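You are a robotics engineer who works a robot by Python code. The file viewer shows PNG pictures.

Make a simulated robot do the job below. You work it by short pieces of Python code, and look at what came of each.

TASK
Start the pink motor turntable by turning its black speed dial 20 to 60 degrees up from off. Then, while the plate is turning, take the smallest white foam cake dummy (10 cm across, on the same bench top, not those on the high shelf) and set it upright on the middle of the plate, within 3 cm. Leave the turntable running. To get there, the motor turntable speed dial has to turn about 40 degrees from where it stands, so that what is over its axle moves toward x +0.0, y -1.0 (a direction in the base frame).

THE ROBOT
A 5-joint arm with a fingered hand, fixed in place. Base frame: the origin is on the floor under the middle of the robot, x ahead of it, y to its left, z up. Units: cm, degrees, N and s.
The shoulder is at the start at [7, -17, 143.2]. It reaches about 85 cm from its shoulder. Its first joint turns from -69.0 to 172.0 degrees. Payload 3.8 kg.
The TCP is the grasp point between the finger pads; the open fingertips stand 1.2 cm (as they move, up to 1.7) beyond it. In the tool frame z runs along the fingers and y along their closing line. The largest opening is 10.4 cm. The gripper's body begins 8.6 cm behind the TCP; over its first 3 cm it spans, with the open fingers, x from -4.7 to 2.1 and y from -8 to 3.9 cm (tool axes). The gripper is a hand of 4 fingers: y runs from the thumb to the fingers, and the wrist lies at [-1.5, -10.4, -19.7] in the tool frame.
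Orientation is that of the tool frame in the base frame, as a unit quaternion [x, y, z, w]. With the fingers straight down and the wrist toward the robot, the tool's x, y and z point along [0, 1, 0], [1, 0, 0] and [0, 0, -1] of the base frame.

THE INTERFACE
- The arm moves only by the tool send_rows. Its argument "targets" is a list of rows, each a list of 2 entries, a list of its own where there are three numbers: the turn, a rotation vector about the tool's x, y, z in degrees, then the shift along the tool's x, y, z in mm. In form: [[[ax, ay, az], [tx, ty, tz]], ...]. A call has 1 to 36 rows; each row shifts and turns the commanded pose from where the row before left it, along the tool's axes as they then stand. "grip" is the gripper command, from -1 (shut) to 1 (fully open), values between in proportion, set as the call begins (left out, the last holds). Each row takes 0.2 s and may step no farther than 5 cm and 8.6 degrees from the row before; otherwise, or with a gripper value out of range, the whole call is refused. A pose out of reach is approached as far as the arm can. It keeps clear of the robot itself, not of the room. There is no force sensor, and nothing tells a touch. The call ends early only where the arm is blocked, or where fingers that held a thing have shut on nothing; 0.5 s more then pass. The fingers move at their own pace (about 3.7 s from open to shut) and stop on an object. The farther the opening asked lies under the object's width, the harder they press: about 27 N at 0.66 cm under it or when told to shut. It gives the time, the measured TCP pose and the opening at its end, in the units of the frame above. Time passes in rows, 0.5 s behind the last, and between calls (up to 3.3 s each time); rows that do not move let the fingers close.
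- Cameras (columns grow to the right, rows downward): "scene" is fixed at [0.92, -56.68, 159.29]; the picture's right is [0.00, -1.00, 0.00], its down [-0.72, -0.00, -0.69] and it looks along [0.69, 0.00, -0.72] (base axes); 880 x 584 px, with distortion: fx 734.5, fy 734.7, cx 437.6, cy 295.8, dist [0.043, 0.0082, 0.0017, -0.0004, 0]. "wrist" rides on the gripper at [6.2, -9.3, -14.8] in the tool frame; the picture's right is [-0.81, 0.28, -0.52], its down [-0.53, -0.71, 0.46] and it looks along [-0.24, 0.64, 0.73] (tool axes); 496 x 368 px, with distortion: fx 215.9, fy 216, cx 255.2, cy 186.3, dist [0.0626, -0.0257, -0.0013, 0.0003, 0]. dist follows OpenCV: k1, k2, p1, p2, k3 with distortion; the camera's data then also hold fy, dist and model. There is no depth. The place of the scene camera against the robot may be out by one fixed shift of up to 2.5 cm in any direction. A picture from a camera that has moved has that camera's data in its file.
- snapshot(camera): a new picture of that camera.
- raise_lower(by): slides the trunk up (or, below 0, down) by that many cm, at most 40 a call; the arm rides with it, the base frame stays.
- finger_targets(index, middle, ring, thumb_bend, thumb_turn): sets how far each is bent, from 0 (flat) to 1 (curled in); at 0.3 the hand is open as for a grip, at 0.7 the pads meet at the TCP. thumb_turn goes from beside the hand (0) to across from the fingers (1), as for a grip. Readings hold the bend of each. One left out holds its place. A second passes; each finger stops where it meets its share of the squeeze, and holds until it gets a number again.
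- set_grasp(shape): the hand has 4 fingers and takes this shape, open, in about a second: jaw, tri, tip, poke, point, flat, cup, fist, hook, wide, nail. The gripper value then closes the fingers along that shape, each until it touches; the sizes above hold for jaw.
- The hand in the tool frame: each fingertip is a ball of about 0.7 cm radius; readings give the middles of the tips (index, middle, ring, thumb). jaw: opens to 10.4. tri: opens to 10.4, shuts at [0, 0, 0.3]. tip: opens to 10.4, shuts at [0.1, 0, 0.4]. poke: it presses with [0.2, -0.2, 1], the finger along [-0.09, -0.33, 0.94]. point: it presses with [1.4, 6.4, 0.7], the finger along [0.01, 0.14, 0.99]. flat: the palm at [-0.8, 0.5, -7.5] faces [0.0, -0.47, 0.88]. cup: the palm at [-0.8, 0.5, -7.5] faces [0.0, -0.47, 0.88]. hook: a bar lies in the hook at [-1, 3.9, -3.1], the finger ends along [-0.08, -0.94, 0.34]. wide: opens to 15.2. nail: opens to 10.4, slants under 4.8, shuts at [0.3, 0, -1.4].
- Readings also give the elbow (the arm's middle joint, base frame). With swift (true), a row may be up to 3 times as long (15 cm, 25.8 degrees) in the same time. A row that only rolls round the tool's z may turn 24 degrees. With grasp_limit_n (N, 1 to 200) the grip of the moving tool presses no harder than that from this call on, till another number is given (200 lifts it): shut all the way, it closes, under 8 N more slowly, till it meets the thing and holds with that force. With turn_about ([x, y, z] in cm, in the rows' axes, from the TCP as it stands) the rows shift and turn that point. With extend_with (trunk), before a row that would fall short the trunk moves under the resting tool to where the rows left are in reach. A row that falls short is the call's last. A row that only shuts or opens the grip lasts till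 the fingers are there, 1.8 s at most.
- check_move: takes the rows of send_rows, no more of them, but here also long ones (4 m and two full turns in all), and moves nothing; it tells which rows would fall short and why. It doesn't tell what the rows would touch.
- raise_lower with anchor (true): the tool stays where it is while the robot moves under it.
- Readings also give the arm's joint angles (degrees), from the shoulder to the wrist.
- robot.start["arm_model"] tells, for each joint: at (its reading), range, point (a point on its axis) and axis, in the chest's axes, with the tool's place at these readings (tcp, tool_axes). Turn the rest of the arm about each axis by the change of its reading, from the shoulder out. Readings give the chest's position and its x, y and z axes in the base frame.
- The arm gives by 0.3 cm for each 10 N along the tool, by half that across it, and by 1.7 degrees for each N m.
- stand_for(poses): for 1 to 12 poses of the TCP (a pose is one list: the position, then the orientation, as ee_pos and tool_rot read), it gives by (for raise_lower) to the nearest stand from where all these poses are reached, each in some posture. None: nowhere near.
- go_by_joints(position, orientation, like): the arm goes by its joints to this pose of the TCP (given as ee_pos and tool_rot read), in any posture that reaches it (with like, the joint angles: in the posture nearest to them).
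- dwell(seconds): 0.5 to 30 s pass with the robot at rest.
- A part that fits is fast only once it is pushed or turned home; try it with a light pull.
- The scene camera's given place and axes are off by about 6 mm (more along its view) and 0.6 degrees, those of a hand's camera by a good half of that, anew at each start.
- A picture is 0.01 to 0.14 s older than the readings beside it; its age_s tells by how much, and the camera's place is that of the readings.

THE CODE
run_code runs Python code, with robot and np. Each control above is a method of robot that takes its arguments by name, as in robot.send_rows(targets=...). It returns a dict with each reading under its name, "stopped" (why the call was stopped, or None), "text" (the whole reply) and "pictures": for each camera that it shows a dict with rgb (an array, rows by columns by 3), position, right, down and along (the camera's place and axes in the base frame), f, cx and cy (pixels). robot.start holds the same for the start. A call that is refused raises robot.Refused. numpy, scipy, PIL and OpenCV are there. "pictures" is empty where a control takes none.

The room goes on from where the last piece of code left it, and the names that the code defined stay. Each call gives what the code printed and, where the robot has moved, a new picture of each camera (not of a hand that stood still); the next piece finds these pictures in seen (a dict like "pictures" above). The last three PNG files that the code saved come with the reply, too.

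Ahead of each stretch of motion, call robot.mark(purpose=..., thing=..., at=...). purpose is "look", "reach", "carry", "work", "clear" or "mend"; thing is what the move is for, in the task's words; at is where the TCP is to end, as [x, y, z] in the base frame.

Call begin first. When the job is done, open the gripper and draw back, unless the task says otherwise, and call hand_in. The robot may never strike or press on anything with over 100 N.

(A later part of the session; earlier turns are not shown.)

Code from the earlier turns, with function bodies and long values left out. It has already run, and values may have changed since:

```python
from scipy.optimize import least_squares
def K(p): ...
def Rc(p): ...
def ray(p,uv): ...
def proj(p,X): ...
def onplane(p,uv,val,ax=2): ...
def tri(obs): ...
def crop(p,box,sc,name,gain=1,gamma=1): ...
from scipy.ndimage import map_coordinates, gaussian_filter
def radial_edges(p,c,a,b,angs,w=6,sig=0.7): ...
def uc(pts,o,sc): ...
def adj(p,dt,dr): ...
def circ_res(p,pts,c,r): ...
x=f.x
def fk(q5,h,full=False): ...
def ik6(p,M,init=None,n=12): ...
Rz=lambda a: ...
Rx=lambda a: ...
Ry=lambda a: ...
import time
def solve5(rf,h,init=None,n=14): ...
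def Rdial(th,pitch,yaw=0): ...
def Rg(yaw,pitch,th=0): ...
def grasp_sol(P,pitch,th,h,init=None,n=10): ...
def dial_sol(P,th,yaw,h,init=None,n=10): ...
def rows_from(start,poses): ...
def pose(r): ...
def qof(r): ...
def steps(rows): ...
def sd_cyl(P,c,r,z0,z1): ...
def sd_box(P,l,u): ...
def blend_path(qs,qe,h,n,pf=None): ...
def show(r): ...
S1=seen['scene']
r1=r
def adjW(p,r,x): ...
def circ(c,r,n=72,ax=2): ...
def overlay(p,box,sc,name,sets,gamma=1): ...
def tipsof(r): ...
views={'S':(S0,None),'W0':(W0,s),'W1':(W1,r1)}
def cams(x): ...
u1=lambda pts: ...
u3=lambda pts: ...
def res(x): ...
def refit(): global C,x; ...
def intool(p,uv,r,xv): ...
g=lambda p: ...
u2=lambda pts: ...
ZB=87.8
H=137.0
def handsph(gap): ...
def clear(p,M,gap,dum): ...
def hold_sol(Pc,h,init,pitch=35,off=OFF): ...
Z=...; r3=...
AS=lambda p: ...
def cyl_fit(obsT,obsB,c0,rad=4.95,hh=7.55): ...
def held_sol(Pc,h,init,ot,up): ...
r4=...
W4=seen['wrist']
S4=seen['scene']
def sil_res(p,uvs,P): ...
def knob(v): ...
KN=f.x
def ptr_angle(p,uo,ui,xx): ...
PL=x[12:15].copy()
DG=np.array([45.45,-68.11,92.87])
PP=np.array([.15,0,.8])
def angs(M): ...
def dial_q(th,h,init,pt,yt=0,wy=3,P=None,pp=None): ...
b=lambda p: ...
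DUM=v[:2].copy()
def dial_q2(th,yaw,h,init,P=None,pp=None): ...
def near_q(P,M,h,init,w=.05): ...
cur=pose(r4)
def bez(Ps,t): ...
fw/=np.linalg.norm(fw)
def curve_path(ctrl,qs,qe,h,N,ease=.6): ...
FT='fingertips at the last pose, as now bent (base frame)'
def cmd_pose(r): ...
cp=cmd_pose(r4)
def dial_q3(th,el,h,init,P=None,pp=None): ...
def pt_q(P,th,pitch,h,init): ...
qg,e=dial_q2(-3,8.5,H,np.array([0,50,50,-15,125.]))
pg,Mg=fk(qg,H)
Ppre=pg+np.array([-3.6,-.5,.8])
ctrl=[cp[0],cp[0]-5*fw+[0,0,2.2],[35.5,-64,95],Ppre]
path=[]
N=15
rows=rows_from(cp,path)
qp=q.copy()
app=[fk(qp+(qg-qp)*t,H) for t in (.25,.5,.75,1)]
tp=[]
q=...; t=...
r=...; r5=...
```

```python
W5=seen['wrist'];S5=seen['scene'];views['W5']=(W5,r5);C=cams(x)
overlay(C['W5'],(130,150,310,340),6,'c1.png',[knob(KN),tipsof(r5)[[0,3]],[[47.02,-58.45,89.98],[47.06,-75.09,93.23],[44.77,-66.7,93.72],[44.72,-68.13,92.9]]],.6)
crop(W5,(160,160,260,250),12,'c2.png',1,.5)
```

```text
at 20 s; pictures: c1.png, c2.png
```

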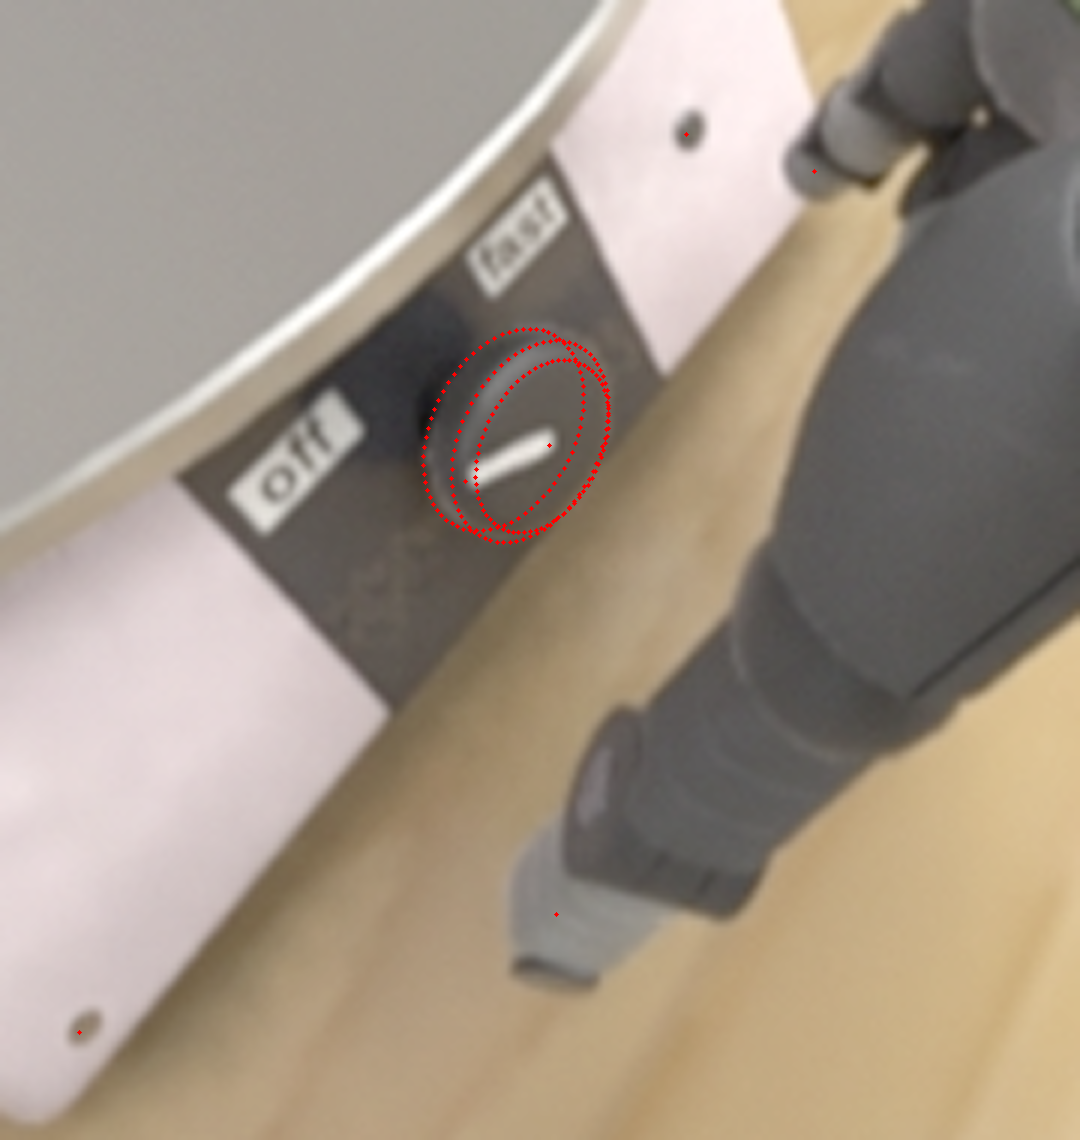

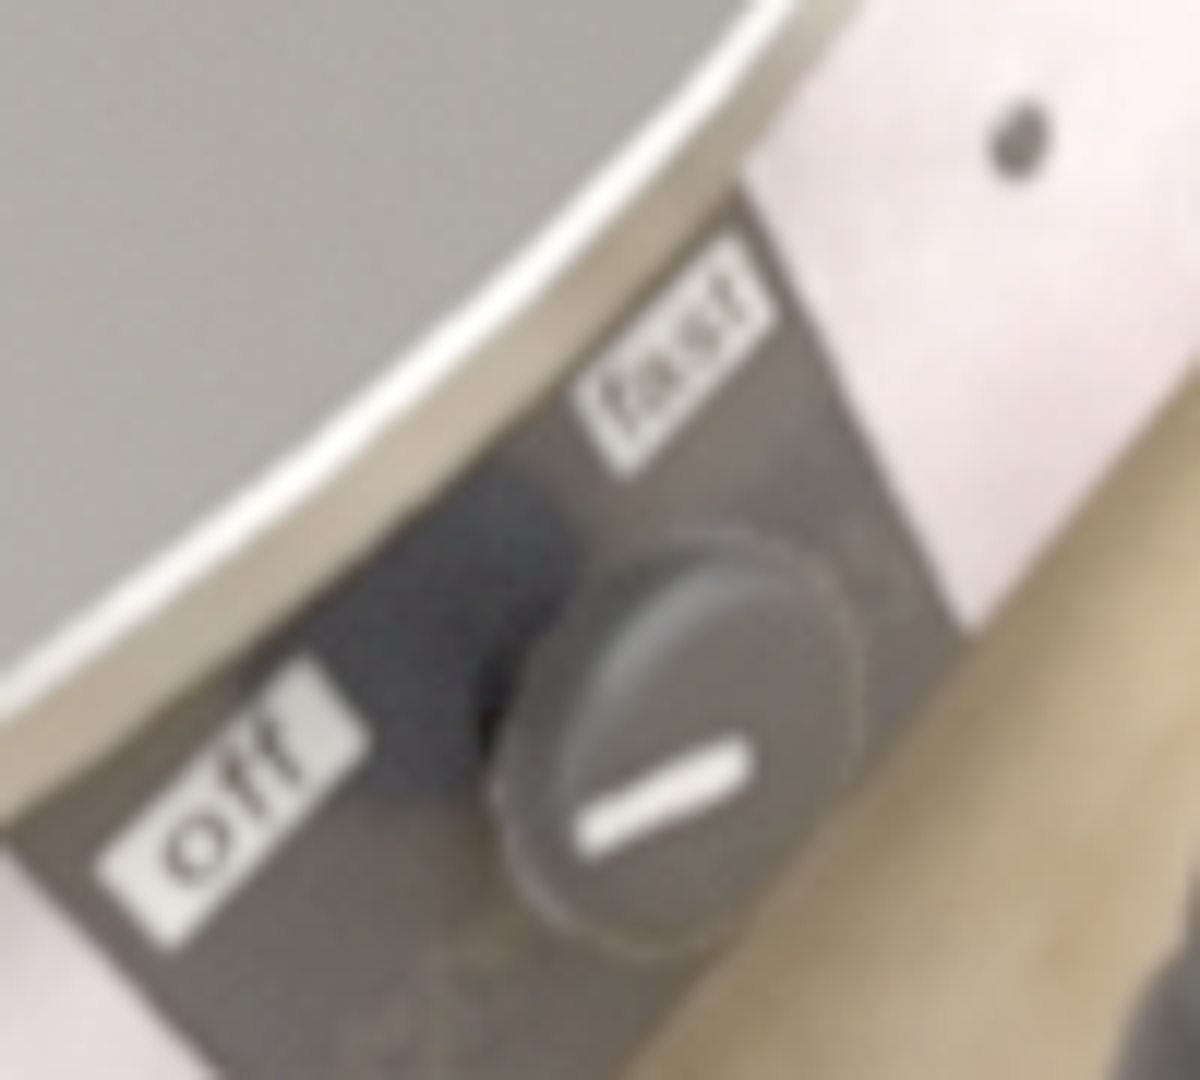

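```python
DG=np.array([45.45,-68.13,92.93]);PP=np.array([0,0,.8])
qg,e=dial_q2(-3.5,8.5,H,qg);pg,Mg=fk(qg,H);print(qg,angs(Mg),pg)
cur=pose(r5);qs=near_q(cur[0],cur[1],H,qof(r5),w=1)
app=[fk(qs+(qg-qs)*(1-(1-k/7)**1.5),H) for k in range(1,8)]
rows=rows_from(cur,app);c=robot.check_move(targets=rows);print(c['text'])
if 'every row is in reach' in c:
    robot.mark(purpose='reach',thing='black speed dial',at=[float(v) for v in pg])
    r=robot.send_rows(targets=rows,grip=-.04,grasp_limit_n=12);show(r);r6=r
    print(angs(pose(r)[1]),tipsof(r)[[0,3]])
    W6=robot.snapshot(camera='wrist')['pictures']['wrist'];S6=robot.snapshot(camera='scene')['pictures']['scene']
    overlay(adjW(W6,r,x),(160,130,330,290),6,'c1.png',[knob(KN)[::3],tipsof(r)[[0,3]]],.6)
    overlay(AS(S6),(490,380,630,500),8,'c2.png',[tipsof(r)[[0,3]]],.6)
```

```text
[ -9.44  55.98  58.26  -8.46 128.88] [-3.5   8.5  39.99] [ 44.84 -68.19  93.45]
every row is in reach
fingertips at the last pose, as now bent (base frame): [[45.8, -74.1, 93.8], [41.1, -68.5, 95.5], [39.2, -68.4, 95.0], [44.2, -62.4, 93.0]]
time_s: 21.8
ee_pos: [45.03, -68.25, 93.44]
tool_rot: [0.904, 0.078, 0.42, -0.003]
finger_gap: 4.93
shape: tip
bend: [0.51, 0.93, 0.95, 0.51, 1.0]
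fingertips: [[0.04, 3.23, 0.42], [-0.88, -0.41, -4.78], [-2.54, -0.55, -5.56], [-0.01, -3.33, 0.32]]
joint angles: [-9.5, 56.2, 0.0, 58.4, 0.0, -8.8, 129.2]
elbow: [6.81, -45.08, 117.9]
joints allow a turn about the tool's z of: [0.0, 0.0]
trunk travel left (down, up): [-82.2, 11.8]
chest position: [-0.01, 0.0, 136.94]
chest axes: [[1.0, 0.0, -0.0001], [0.0, 1.0, 0.0003], [0.0001, -0.0003, 1.0]]
stopped None
[-3.48  8.26 39.91] [[ 45.84 -71.41  93.39]
 [ 44.79 -64.94  93.03]]
at 22 s; pictures: scene, wrist, c1.png, c2.png
```

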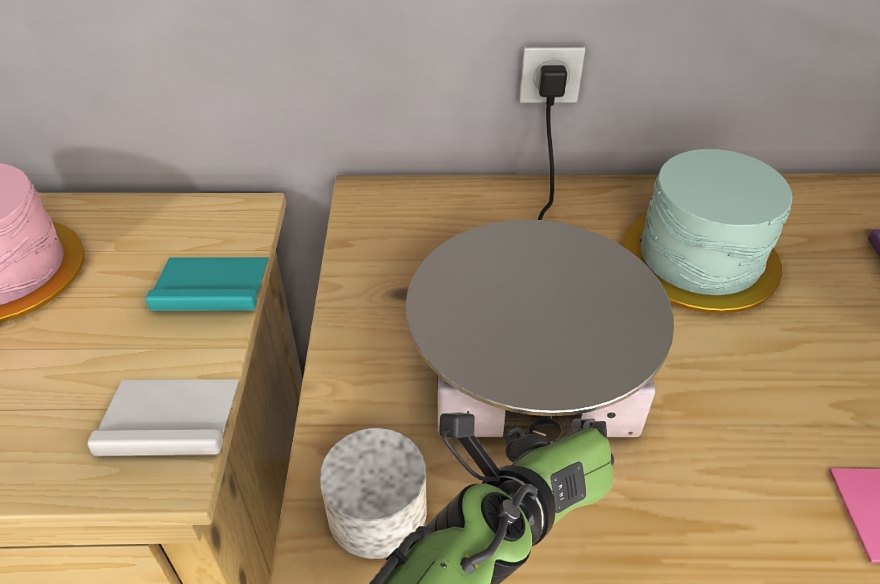

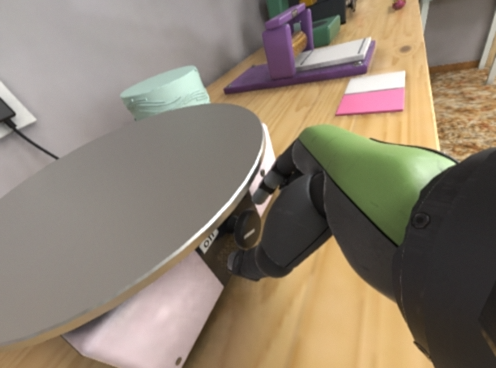

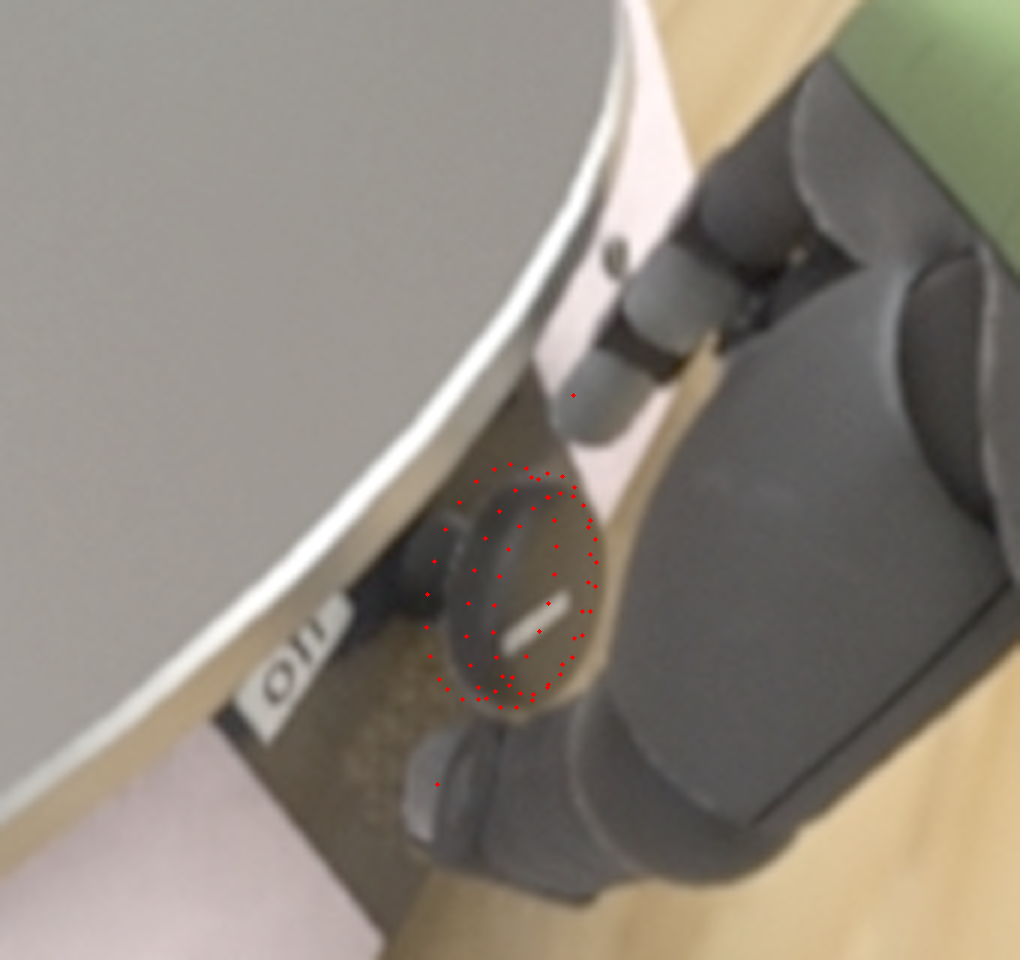

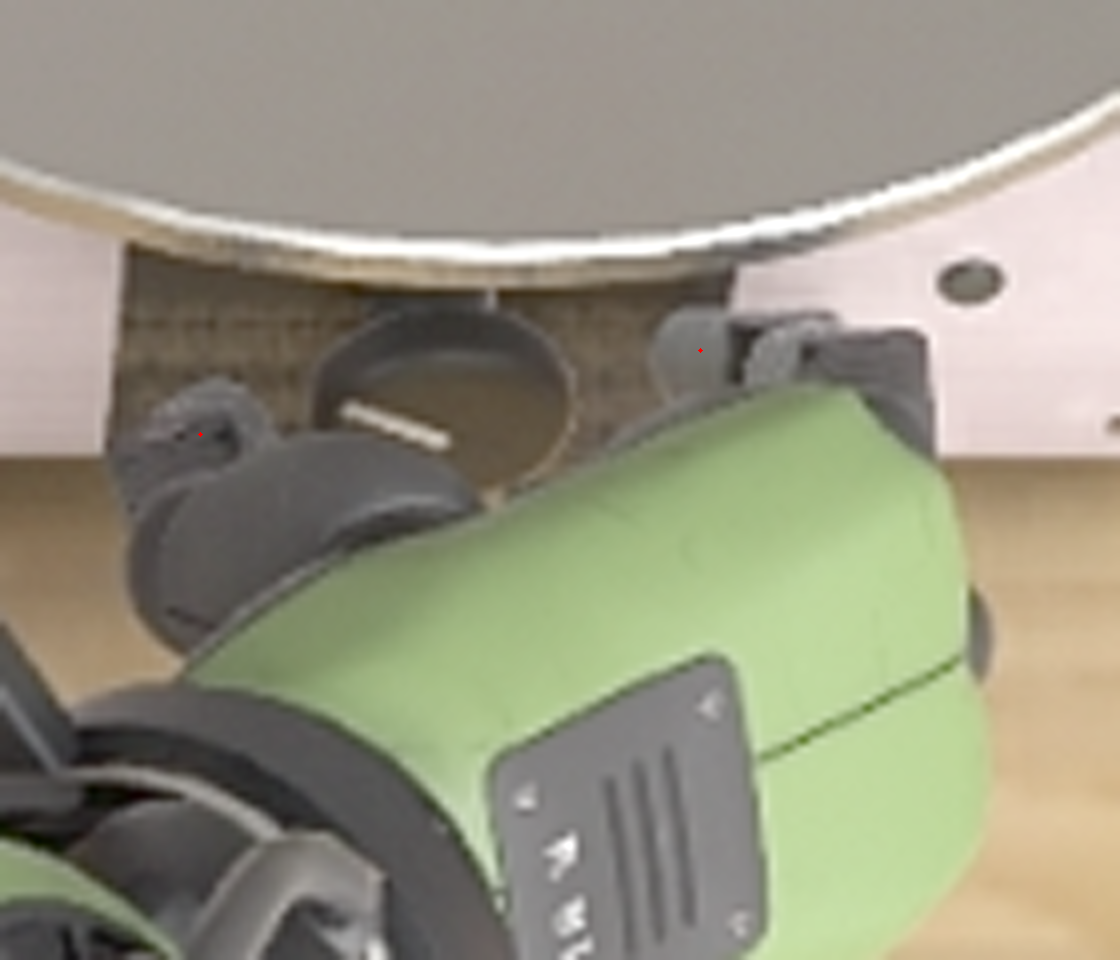

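```python
DG=np.array([45.42,-68.13,92.9]);PP=np.array([0,0,.38])
qg,e=dial_q2(-3.5,8.2,H,qg);pg,Mg=fk(qg,H);print(qg,angs(Mg),pg)
cur=pose(r6)
rows=rows_from(cur,[(pg,Mg)])+[Z]*6
r=robot.send_rows(targets=rows,grip=-1,grasp_limit_n=12);show(r);r7=r
print(angs(pose(r)[1]),tipsof(r)[[0,3]])
def dialpics(r):
    Wn=robot.snapshot(camera='wrist')['pictures']['wrist'];Sn=robot.snapshot(camera='scene')['pictures']['scene']
    overlay(adjW(Wn,r,x),(160,130,330,290),6,'c1.png',[tipsof(r)[[0,3]]],.6)
    overlay(AS(Sn),(490,380,630,500),8,'c2.png',[tipsof(r)[[0,3]]],.6)
    return Wn,Sn
W7,S7=dialpics(r)
```

```text
[ -8.13  55.07  57.18  -8.2  127.8 ] [-3.5   8.2  39.74] [ 45.13 -68.16  93.15]
time_s: 23.7
ee_pos: [45.1, -68.16, 93.17]
tool_rot: [0.904, 0.079, 0.42, -0.003]
finger_gap: 2.7
shape: tip
bend: [0.6, 0.98, 0.99, 0.59, 1.0]
fingertips: [[0.04, 1.95, 0.41], [-0.87, -0.27, -5.31], [-2.5, -0.57, -6.22], [0.02, -2.28, 0.28]]
joint angles: [-9.0, 55.6, 0.0, 57.9, 0.0, -8.4, 128.6]
elbow: [6.92, -44.99, 117.73]
joints allow a turn about the tool's z of: [0.0, 0.0]
trunk travel left (down, up): [-82.2, 11.8]
chest position: [0.0, 0.01, 136.95]
chest axes: [[1.0, 0.0001, -0.0002], [-0.0001, 1.0, 0.0003], [0.0002, -0.0003, 1.0]]
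stopped None
[-3.53  8.36 39.9 ] [[ 45.72 -70.05  93.05]
 [ 44.99 -65.89  92.87]]
at 24 s; pictures: scene, wrist, c1.png, c2.png
```

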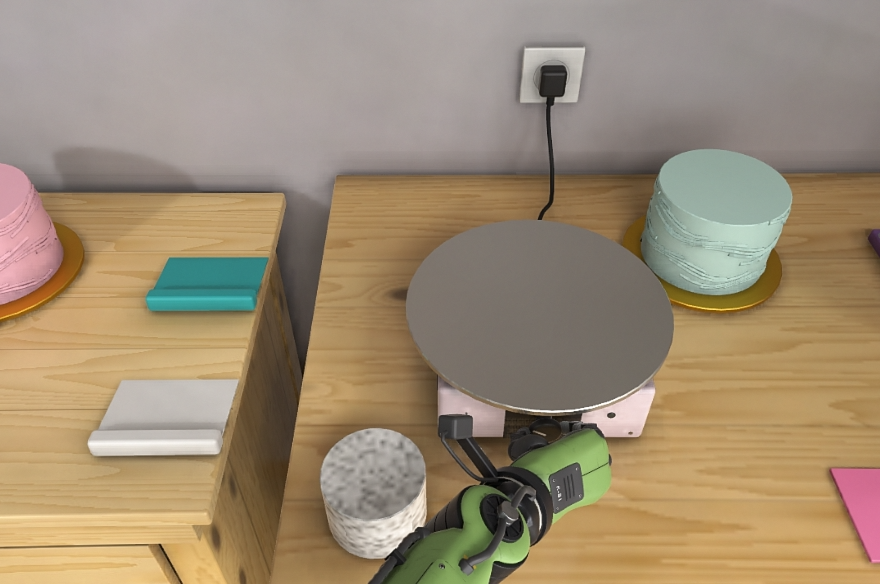

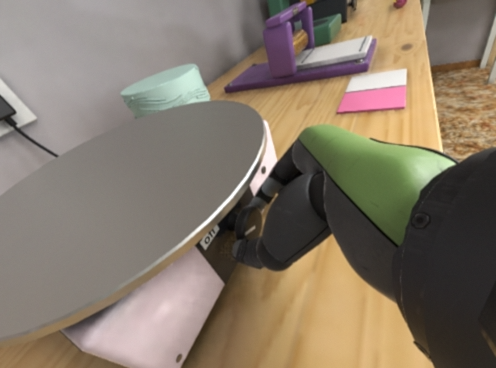

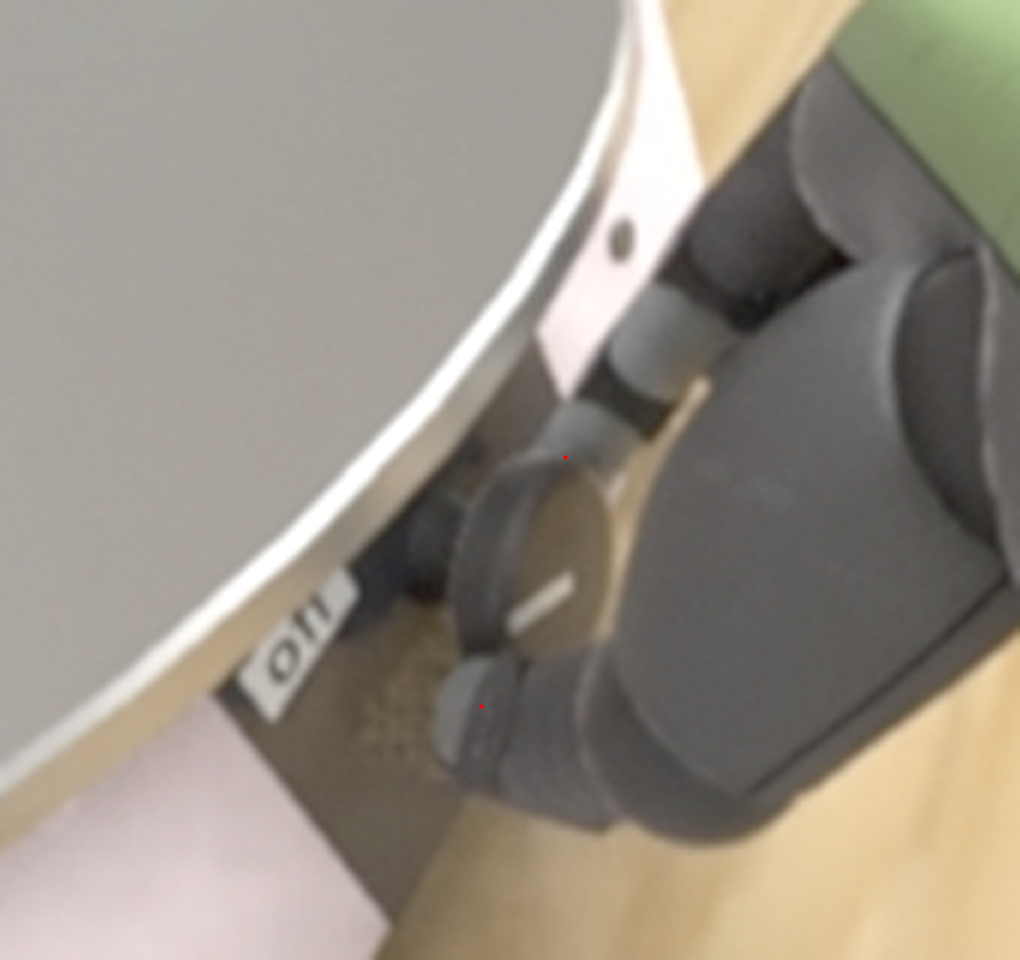

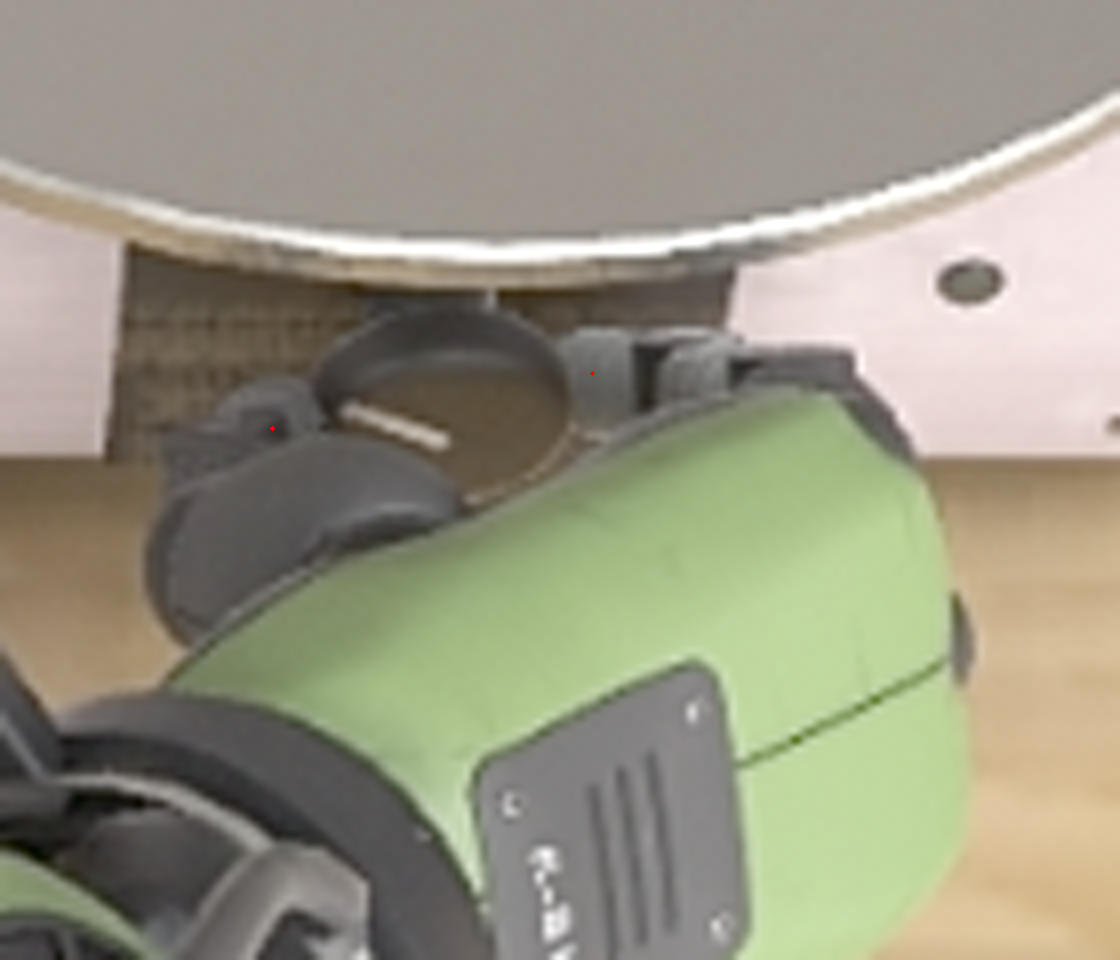

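```python
cur=pose(r7);PP=np.array([0,-.05,.35]);Pd=cur[0]+cur[1]@PP;print(Pd)
qs=near_q(cur[0],cur[1],H,qof(r7),w=1);th0=angs(cur[1])[0]
tp=[];q=qs;N=13
for k in range(1,N+1):
    u=k/N;t=.6*u+.4*(3*u*u-2*u**3)
    q=dial_q3(th0+(31-th0)*t,qs[2]+(47-qs[2])*t,H,q,P=Pd+np.array([-.05,0,0])*t);tp.append(fk(q,H));p,M=tp[-1]
    print(q,angs(M),round((p+M@[-3.6,3,-7])[2]-1.15-ZB,2))
rows=rows_from(cur,tp);print(steps(rows));c=robot.check_move(targets=rows);print(c['text'])
if 'every row is in reach' in c:
    robot.mark(purpose='work',thing='black speed dial',at=[float(v) for v in tp[-1][0]])
    r=robot.send_rows(targets=rows);show(r);r8=r
    print(angs(pose(r)[1]),tipsof(r)[[0,3]]);W8,S8=dialpics(r)
```

```text
[ 45.36 -68.09  92.94]
[ -8.19  54.98  56.74  -7.37 130.47] [-1.71  7.15 38.18] 5.82
[ -8.09  54.74  56.08  -6.32 133.6 ] [ 0.54  5.92 36.2 ] 5.39
[ -7.95  54.46  55.31  -5.12 137.08] [ 3.12  4.64 33.93] 4.9
[ -7.76  54.13  54.46  -3.81 140.79] [ 5.96  3.4  31.44] 4.38
[ -7.52  53.76  53.56  -2.44 144.61] [ 9.    2.26 28.8 ] 3.85
[ -7.25  53.37  52.62  -1.02 148.46] [12.14  1.27 26.08] 3.31
[ -6.94  52.97  51.67   0.4  152.24] [15.33  0.47 23.35] 2.79
[ -6.6   52.56  50.73   1.79 155.88] [18.47 -0.15 20.67] 2.3
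[ -6.26  52.16  49.83   3.12 159.33] [21.51 -0.58 18.11] 1.84
[ -5.91  51.78  48.98   4.37 162.51] [24.35 -0.84 15.73] 1.44
[ -5.59  51.44  48.21   5.5  165.36] [26.93 -0.96 13.59] 1.09
[ -5.29  51.14  47.54   6.47 167.82] [29.17 -0.97 11.75] 0.8
[ -5.05  50.89  47.     7.26 169.81] [31.   -0.93 10.26] 0.57
(np.float64(4.3361849501232115), np.float64(0.22669140544439575))
every row is in reach
fingertips at the last pose, as now bent (base frame): [[45.2, -69.9, 91.9], [39.4, -67.9, 93.3], [38.3, -66.9, 92.2], [45.2, -66.3, 94.2]]
time_s: 26.6
ee_pos: [44.75, -68.3, 92.99]
tool_rot: [0.742, -0.178, 0.614, -0.201]
finger_gap: 2.78
shape: tip
bend: [0.62, 1.0, 1.0, 0.58, 1.0]
fingertips: [[0.0, 1.65, 0.39], [-0.92, -0.39, -5.8], [-2.53, -0.45, -6.46], [-0.12, -2.39, 0.29]]
joint angles: [-5.7, 51.2, 0.0, 47.4, 0.0, 7.1, 170.2]
elbow: [7.81, -43.32, 115.4]
joints allow a turn about the tool's z of: [0.0, 0.0]
trunk travel left (down, up): [-82.2, 11.8]
chest position: [-0.01, 0.01, 136.82]
chest axes: [[1.0, 0.0, 0.0005], [0.0, 1.0, -0.0005], [-0.0005, 0.0005, 1.0]]
stopped None
[31.14 -0.99 10.51] [[ 45.1  -69.68  92.07]
 [ 45.05 -66.17  94.08]]
at 27 s; pictures: scene, wrist, c1.png, c2.png
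```

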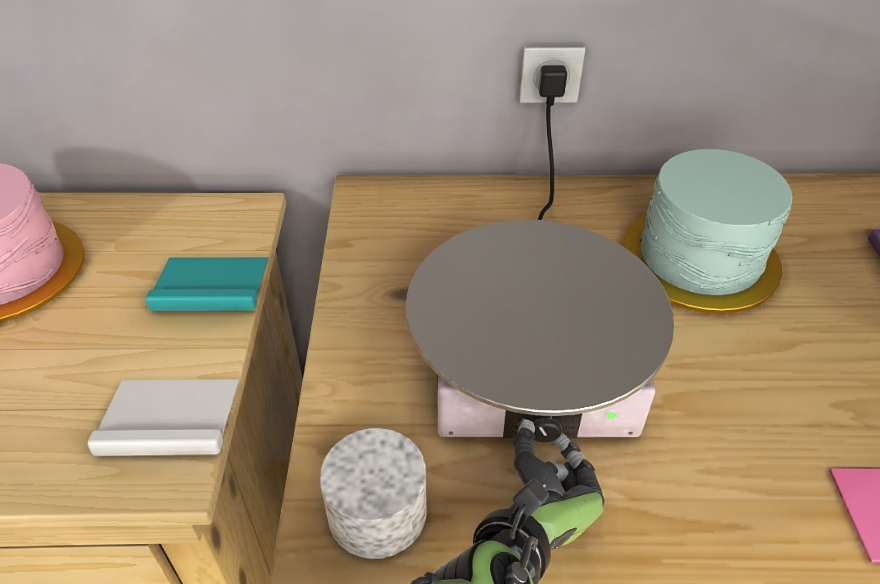

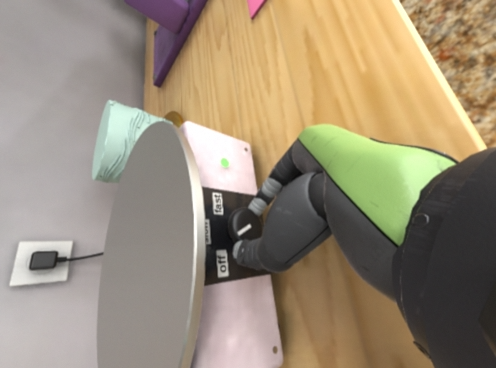

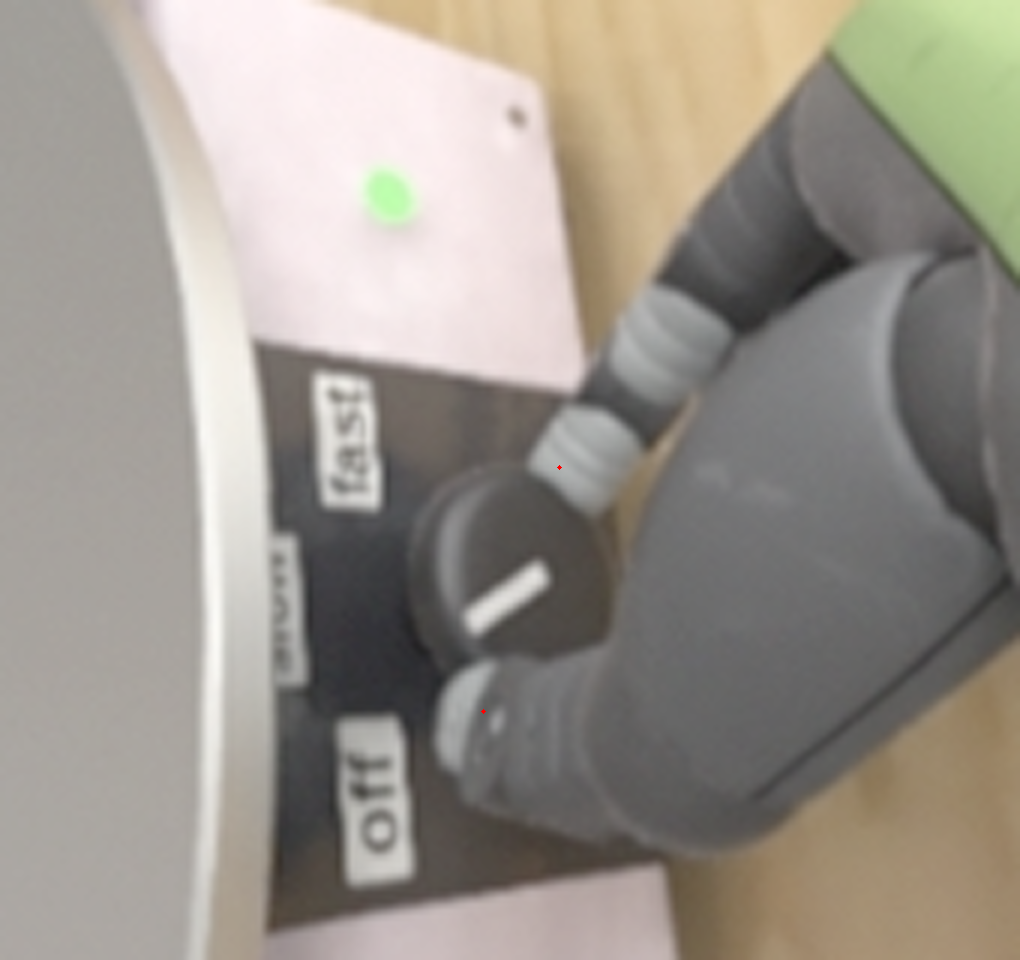

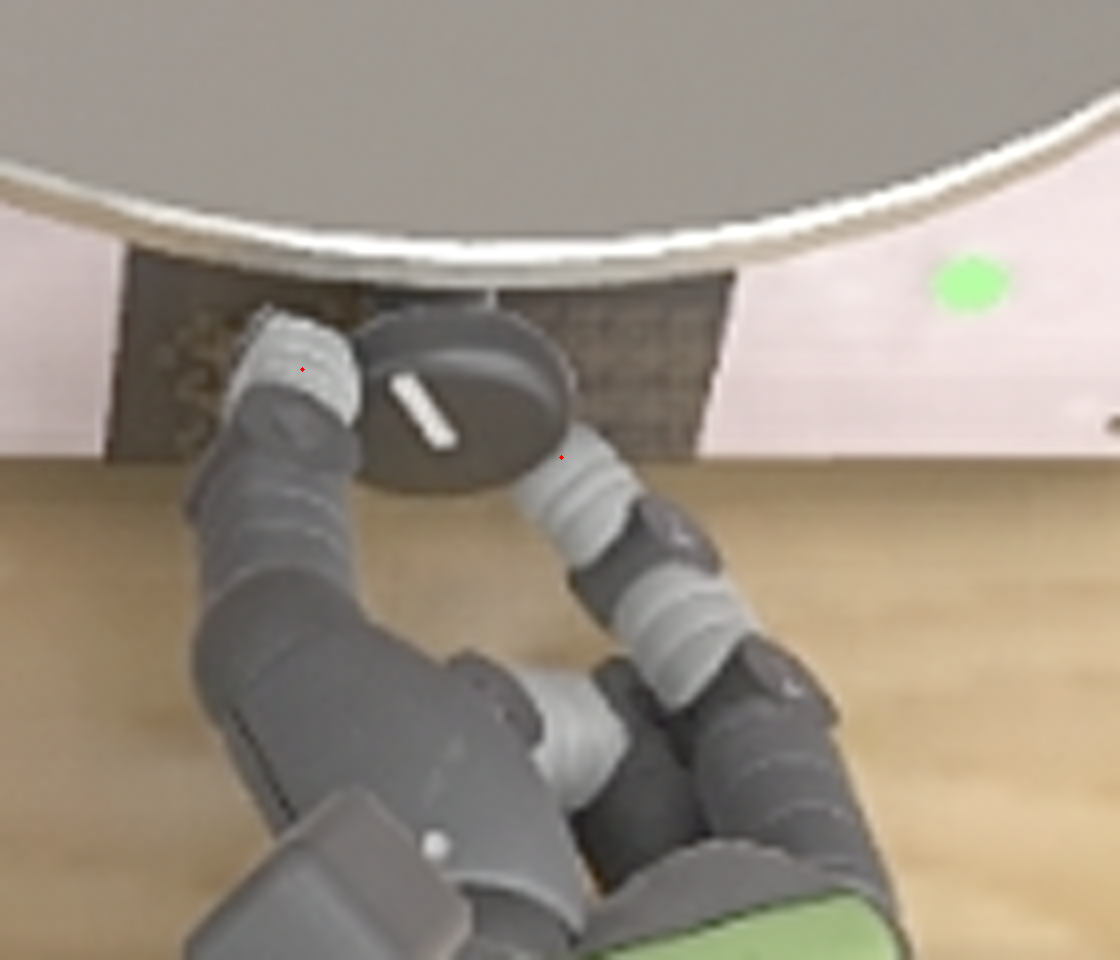

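```python
def ptr_auto(p):
    ys,zs=np.meshgrid(np.arange(-70.2,-66,.02),np.arange(90.9,95,.02))
    P=np.c_[np.full(ys.size,44.75),ys.ravel(),zs.ravel()];u=proj(p,P)
    g=map_coordinates(p['rgb'].mean(2),[u[:,1],u[:,0]],order=1).reshape(ys.shape)
    from scipy.ndimage import label
    near=np.hypot(ys+68.12,zs-92.9)<.8;i=np.unravel_index(np.argmax(g*near),g.shape)
    L,_=label(g>(g[i]+np.median(g[near]))/2);m=L==L[i]
    X=np.c_[ys[m],zs[m]];w,V=np.linalg.eigh(np.cov(X.T));d=V[:,1]*np.sign(V[1,1])
    return round(np.degrees(np.arctan2(-d[0],d[1])),1),X.mean(0),np.sqrt(12*w)
print('off',ptr_auto(AS(S5)),ptr_auto(adjW(W5,r5,x)),ptr_auto(adjW(W4,r4,x)))
print('now',ptr_auto(AS(S8)),ptr_auto(adjW(W8,r8,x)))
a=lambda p:uc(p,(455,405),6);b=lambda p:uc(p,(150,140),6)
p3,M3=pose(r3);d3=np.array([39.18,-65.61])
for nm,sa,wb in (('IPcap',(238,680),(485,830)),('IP',(240,725),(535,860)),('MCP',(365,755),(690,735))):
    X,e=tri([(C['S'],a([sa])[0]),(C['W3'],b([wb])[0])]);print(nm,M3.T@(X-p3),np.array(e),'dist to axis',np.linalg.norm(X[:2]-d3),'z',X[2])
for rr,dd in((r3,d3),(r4,DUM)): print(np.linalg.norm(tipsof(rr)[:,:2]-dd,axis=1),tipsof(rr)[:,2])
for nm,uv in (('tip',(298,372)),('IP',(280,465)),('MCP',(280,600)),('thenar',(370,740))): print(nm,intool(AS(S8),uc([uv],(490,380),8)[0],r8,0))
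for nm,uv in (('tip',(182,555)),('IP',(300,545)),('MCP',(440,552)),('thenar',(590,525))): print(nm,intool(AS(S1),uc([uv],(470,390),4)[0],r1,0))
crop(S4,(310,415,500,584),6,'c1.png',1,.7)
```

```text
off (np.float64(-60.4), array([-67.44,  93.28]), array([0.28, 1.5 ])) (np.float64(-60.4), array([-67.54,  93.3 ]), array([0.35, 1.52])) (np.float64(-58.6), array([-67.42,  93.3 ]), array([0.34, 1.52]))
now (np.float64(-26.3), array([-67.72,  93.62]), array([0.28, 1.61])) (np.float64(-27.3), array([-67.6,  93.7]), array([0.31, 1.57]))
IPcap [ 1.03 -5.31 -2.15] [0.01 0.01] dist to axis 5.694230363641826 z 94.71089874142575
IP [ 0.65 -5.57 -2.67] [0.05 0.05] dist to axis 6.237724846669222 z 94.69264685002926
MCP [-0.06 -4.16 -3.69] [0.03 0.03] dist to axis 5.967757030165895 z 94.70464717295758
[5.36 5.36 5.69 5.79] [92.98 91.52 90.54 92.55]
[5.32 5.34 5.73 5.62] [92.85 91.55 90.42 92.57]
tip [ 0.   -2.59  0.04]
IP [ 0.   -3.28 -1.83]
MCP [ 0.   -3.8  -4.23]
thenar [ 0.   -2.89 -6.03]
tip [ 0.   -8.33 -1.63]
IP [ 0.   -6.66 -3.25]
MCP [-0.   -5.1  -5.57]
thenar [ 0.   -2.85 -7.12]
at 27 s; pictures: c1.png
```

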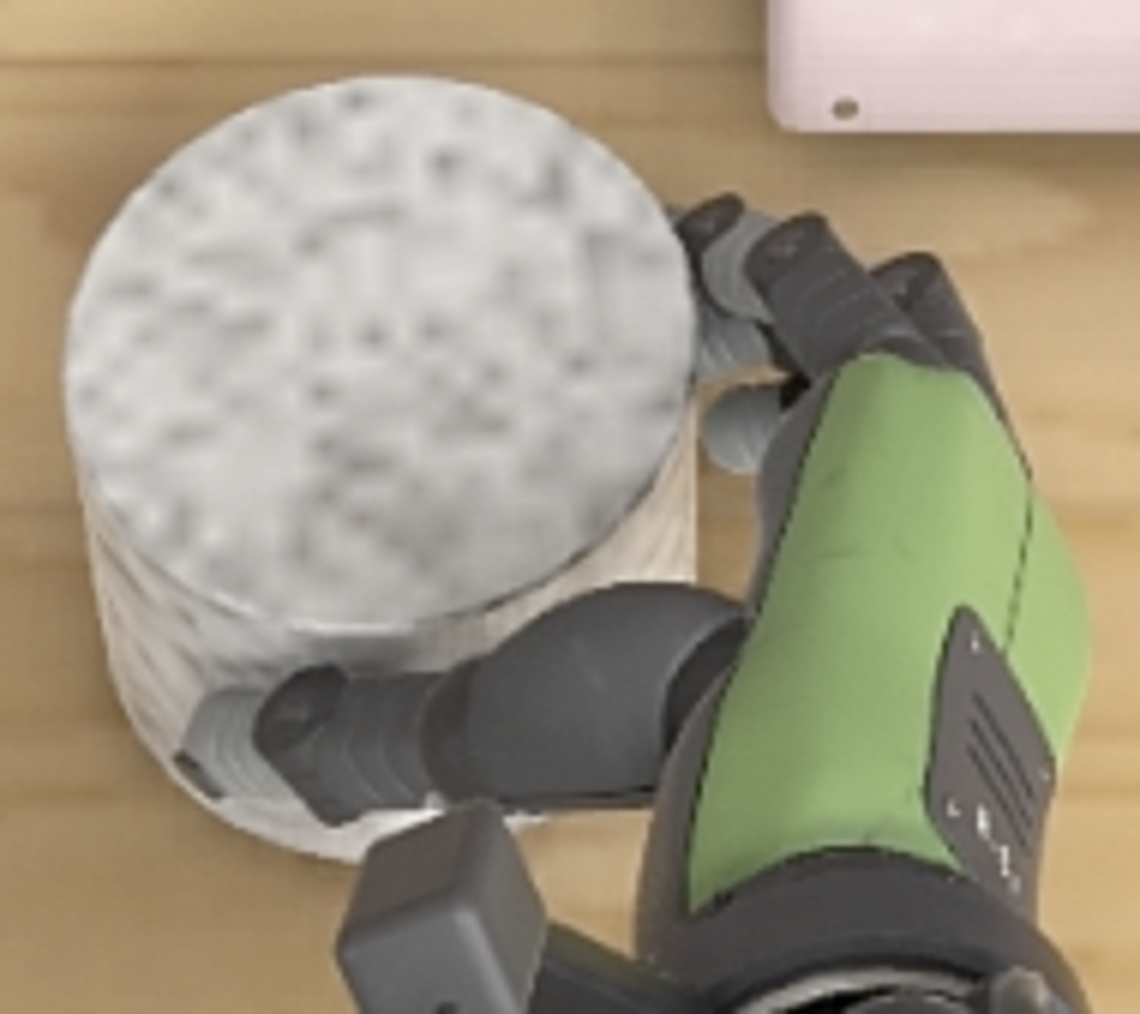

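```python
Sx=AS(S8)
eT=radial_edges(S8,(373.5,474.5),52.5,44.5,np.arange(180,361,12),3);eB=radial_edges(S8,(376,514),50,42,np.arange(25,160,12),4)
f=least_squares(lambda v:np.r_[circ_res(Sx,eT,np.r_[v[:2],95.3],v[2]),circ_res(Sx,eB,np.r_[v[:2],87.8],v[2])],[39,-51,5],loss='soft_l1');print(f.x,np.abs(f.fun).max())
DUM=f.x[:2].copy()
OFF2=np.array([.35,-1.25,0]);ZG=92.6
q2,e=hold_sol(np.r_[DUM,ZG],H,qof(r4),35,OFF2);p2,M2=fk(q2,H);print(q2,e,p2,angs(M2))
fw=M2[:,2]*[1,1,0];fw/=np.linalg.norm(fw)
Ppre=p2-7.2*fw+[0,0,1.2]
cur=pose(r8);a0=angs(cur[1])
ctrl=[cur[0],cur[0]+[-6,0,.8],[36,-62,94],Ppre]
qe,e=pt_q(Ppre,0,35,H,q2);print(qe,angs(fk(qe,H)[1]))
qs=near_q(cur[0],cur[1],H,qof(r8),w=1)
path,Q=curve_path(ctrl,qs,qe,H,16)
for (p,M),q_ in zip(path,Q): print(p,q_,angs(M),clear(p,M,5.4,DUM))
rows=rows_from(cur,path);print(steps(rows));print(robot.check_move(targets=rows)['text'])
# carry, checked ahead
ZP=ZG+PL[2]-ZB
ctrl2=[np.r_[DUM,ZG],np.r_[DUM+[-1,-1],ZG+17],np.r_[44,-58,ZP+4],np.r_[PL[:2],ZP+4],np.r_[PL[:2],ZP+1.2]]
cpth=[];q=q2
for t in np.linspace(0,1,17)[1:]:
    P=bez(ctrl2,t);q,e=hold_sol(P,H,q,35,OFF2);cpth.append(fk(q,H))
    print(P,q,round(e,2),angs(cpth[-1][1]),clear(*cpth[-1],12,P)[:3],'dummy-plate gap h/v %.1f %.1f'%(np.linalg.norm(P[:2]-PL[:2])-19.4,P[2]-ZP))
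print(robot.check_move(targets=rows_from(cur,path+[fk((qe+q2)/2,H),(p2,M2)]+cpth))['text'])
```

```text
[ 39.05 -50.94   4.94] 0.7006247987107872
[-32.28  60.91  70.28  29.33 123.38] 5.0664088172112543e-05 [ 37.85 -50.44  92.6 ] [-0.   52.03 35.  ]
[-32.88  63.37  55.76  45.62 124.78] [ 0.   54.03 35.  ]
[ 44.19 -68.28  93.06] [ -6.44  51.71  46.72   9.29 169.  ] [29.68  0.29 11.74] [0.16 2.05 1.02 6.64]
[ 43.44 -68.19  93.16] [ -7.89  52.5   46.39  11.86 167.54] [28.    2.13 13.55] [0.35 2.15 1.65 7.53]
[ 42.56 -67.99  93.27] [ -9.6   53.4   46.02  14.96 165.61] [26.01  4.53 15.73] [0.51 2.37 2.37 8.54]
[ 41.61 -67.64  93.39] [-11.5   54.35  45.67  18.45 163.21] [23.83  7.49 18.15] [0.7  2.92 3.14 7.93]
[ 40.62 -67.1   93.5 ] [-13.5   55.3   45.41  22.15 160.38] [21.53 10.96 20.68] [0.9  3.83 3.92 7.12]
[ 39.64 -66.38  93.61] [-15.55  56.21  45.31  25.91 157.14] [19.19 14.89 23.19] [1.1  4.43 4.68 6.23]
[ 38.69 -65.48  93.7 ] [-17.62  57.08  45.47  29.56 153.57] [16.86 19.21 25.59] [1.3  4.57 5.39 5.32]
[ 37.8  -64.41  93.77] [-19.69  57.91  45.93  32.97 149.78] [14.56 23.8  27.78] [1.49 4.82 6.05 4.43]
[ 36.98 -63.24  93.82] [-21.76  58.72  46.73  36.01 145.88] [12.32 28.53 29.7 ] [1.67 5.19 6.66 3.62]
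[ 36.23 -62.    93.85] [-23.79  59.5   47.83  38.62 141.97] [10.16 33.27 31.32] [1.83 5.69 7.21 2.95]
[ 35.56 -60.74  93.87] [-25.75  60.26  49.17  40.76 138.19] [ 8.07 37.86 32.62] [1.98 6.27 7.71 2.49]
[ 34.96 -59.54  93.87] [-27.61  61.01  50.67  42.45 134.63] [ 6.08 42.17 33.6 ] [2.1  6.81 8.17 2.23]
[ 34.44 -58.43  93.86] [-29.31  61.73  52.19  43.72 131.42] [ 4.21 46.05 34.29] [2.19 7.27 8.57 2.18]
[ 34.01 -57.46  93.84] [-30.79  62.38  53.62  44.63 128.64] [ 2.53 49.4  34.71] [2.27 7.65 8.92 2.26]
[ 33.67 -56.68  93.82] [-32.    62.94  54.85  45.24 126.4 ] [ 1.09 52.1  34.92] [2.32 8.01 9.2  1.47]
[ 33.42 -56.12  93.8 ] [-32.88  63.37  55.76  45.62 124.78] [ 0.   54.03 35.  ] [2.36 8.3  9.41 0.89]
(np.float64(5.907866271141659), np.float64(14.509841076410174))
every row is in reach
fingertips at the last pose, as now bent (base frame): [[35.1, -56.8, 93.6], [30.2, -60.0, 96.3], [29.3, -61.2, 95.4], [31.9, -54.4, 93.5]]
[ 38.96 -51.31  96.42] [-34.84  68.17  68.75  38.16 126.15] 0.0 [-0.   60.27 35.  ] [5.6  4.77 3.65] dummy-plate gap h/v 6.1 -6.9
[ 39.21 -51.9   99.45] [-35.69  73.18  66.45  44.88 128.15] 0.0 [-0.   65.66 35.  ] [8.63 3.8  3.1 ] dummy-plate gap h/v 5.5 -3.9
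[ 39.77 -52.71 101.82] [-35.5   76.48  64.33  49.   130.09] 0.0 [-0.   68.26 35.  ] [10.99  3.04  2.87] dummy-plate gap h/v 4.6 -1.5
[ 40.64 -53.72 103.61] [-34.67  78.56  62.68  50.61 132.24] 0.0 [-0.   68.44 35.  ] [12.79  2.91  3.62] dummy-plate gap h/v 3.3 0.3
[ 41.8  -54.9  104.93] [-33.43  79.78  61.64  49.92 134.67] 0.0 [-0.   66.59 35.  ] [14.1   3.45  4.51] dummy-plate gap h/v 1.6 1.6
[ 43.22 -56.23 105.85] [-31.97  80.39  61.33  47.03 137.36] 0.0 [-0.   63.05 35.  ] [15.03  4.32  5.33] dummy-plate gap h/v -0.3 2.5
[ 44.84 -57.67 106.45] [-30.43  80.6   61.89  41.98 140.29] 0.0 [-0.   58.03 35.  ] [15.62  4.91  5.92] dummy-plate gap h/v -2.5 3.1
[ 46.64 -59.19 106.79] [-28.89  80.53  63.51  34.59 143.46] 0.0 [-0.   51.59 35.  ] [15.96  5.25  6.26] dummy-plate gap h/v -4.8 3.5
[ 48.54 -60.75 106.92] [-27.4   80.23  66.58  24.19 147.01] 0.0 [-0.   43.45 35.  ] [16.1   5.39  6.4 ] dummy-plate gap h/v -7.3 3.6
[ 50.48 -62.29 106.89] [-25.93  79.67  72.42   7.99 151.61] 0.0 [-0.   31.96 35.  ] [16.07  5.36  6.37] dummy-plate gap h/v -9.8 3.6
[ 52.39 -63.77 106.74] [-23.85  78.06  81.16 -14.58 156.35] 1.02 [-0.53 16.83 34.28] [16.26  5.55  6.56] dummy-plate gap h/v -12.2 3.4
[ 54.18 -65.13 106.47] [  4.8   55.21  82.71 -53.95 134.19] 0.0 [ -0.  -11.5  35. ] [15.65  4.94  5.95] dummy-plate gap h/v -14.4 3.2
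[ 55.76 -66.31 106.12] [  9.96  52.72  76.37 -50.05 129.  ] 0.0 [ -0.   -10.76  35.  ] [15.3   4.59  5.6 ] dummy-plate gap h/v -16.4 2.8
[ 57.03 -67.25 105.68] [ 14.2   50.78  70.63 -46.38 124.82] 0.0 [ -0.   -10.02  35.  ] [14.86  4.15  5.16] dummy-plate gap h/v -18.0 2.4
[ 57.88 -67.86 105.15] [ 17.11  49.42  66.14 -43.22 121.91] 0.0 [-0.   -9.31 35.  ] [14.33  3.62  4.63] dummy-plate gap h/v -19.0 1.8
[ 58.19 -68.09 104.51] [ 18.16  48.71  63.65 -40.94 120.59] 0.0 [-0.   -8.64 35.  ] [13.69  2.98  3.99] dummy-plate gap h/v -19.4 1.2
would fall short: row 24, 25, 26, 27, 28, 29, 30, 31, 32, 33, 34 (row 24: the arm can't take that pose from this posture; short by 0.9 cm and 2.0 degrees; another posture of the arm reaches the last pose; with extend_with the robot looks for a place from which the rows are in reach)
fingertips at the last pose, as now bent (base frame): [[58.0, -68.5, 104.4], [52.9, -65.7, 107.2], [51.4, -65.3, 106.2], [58.7, -64.6, 104.4]]
at 29 s; pictures: scene, wrist
```

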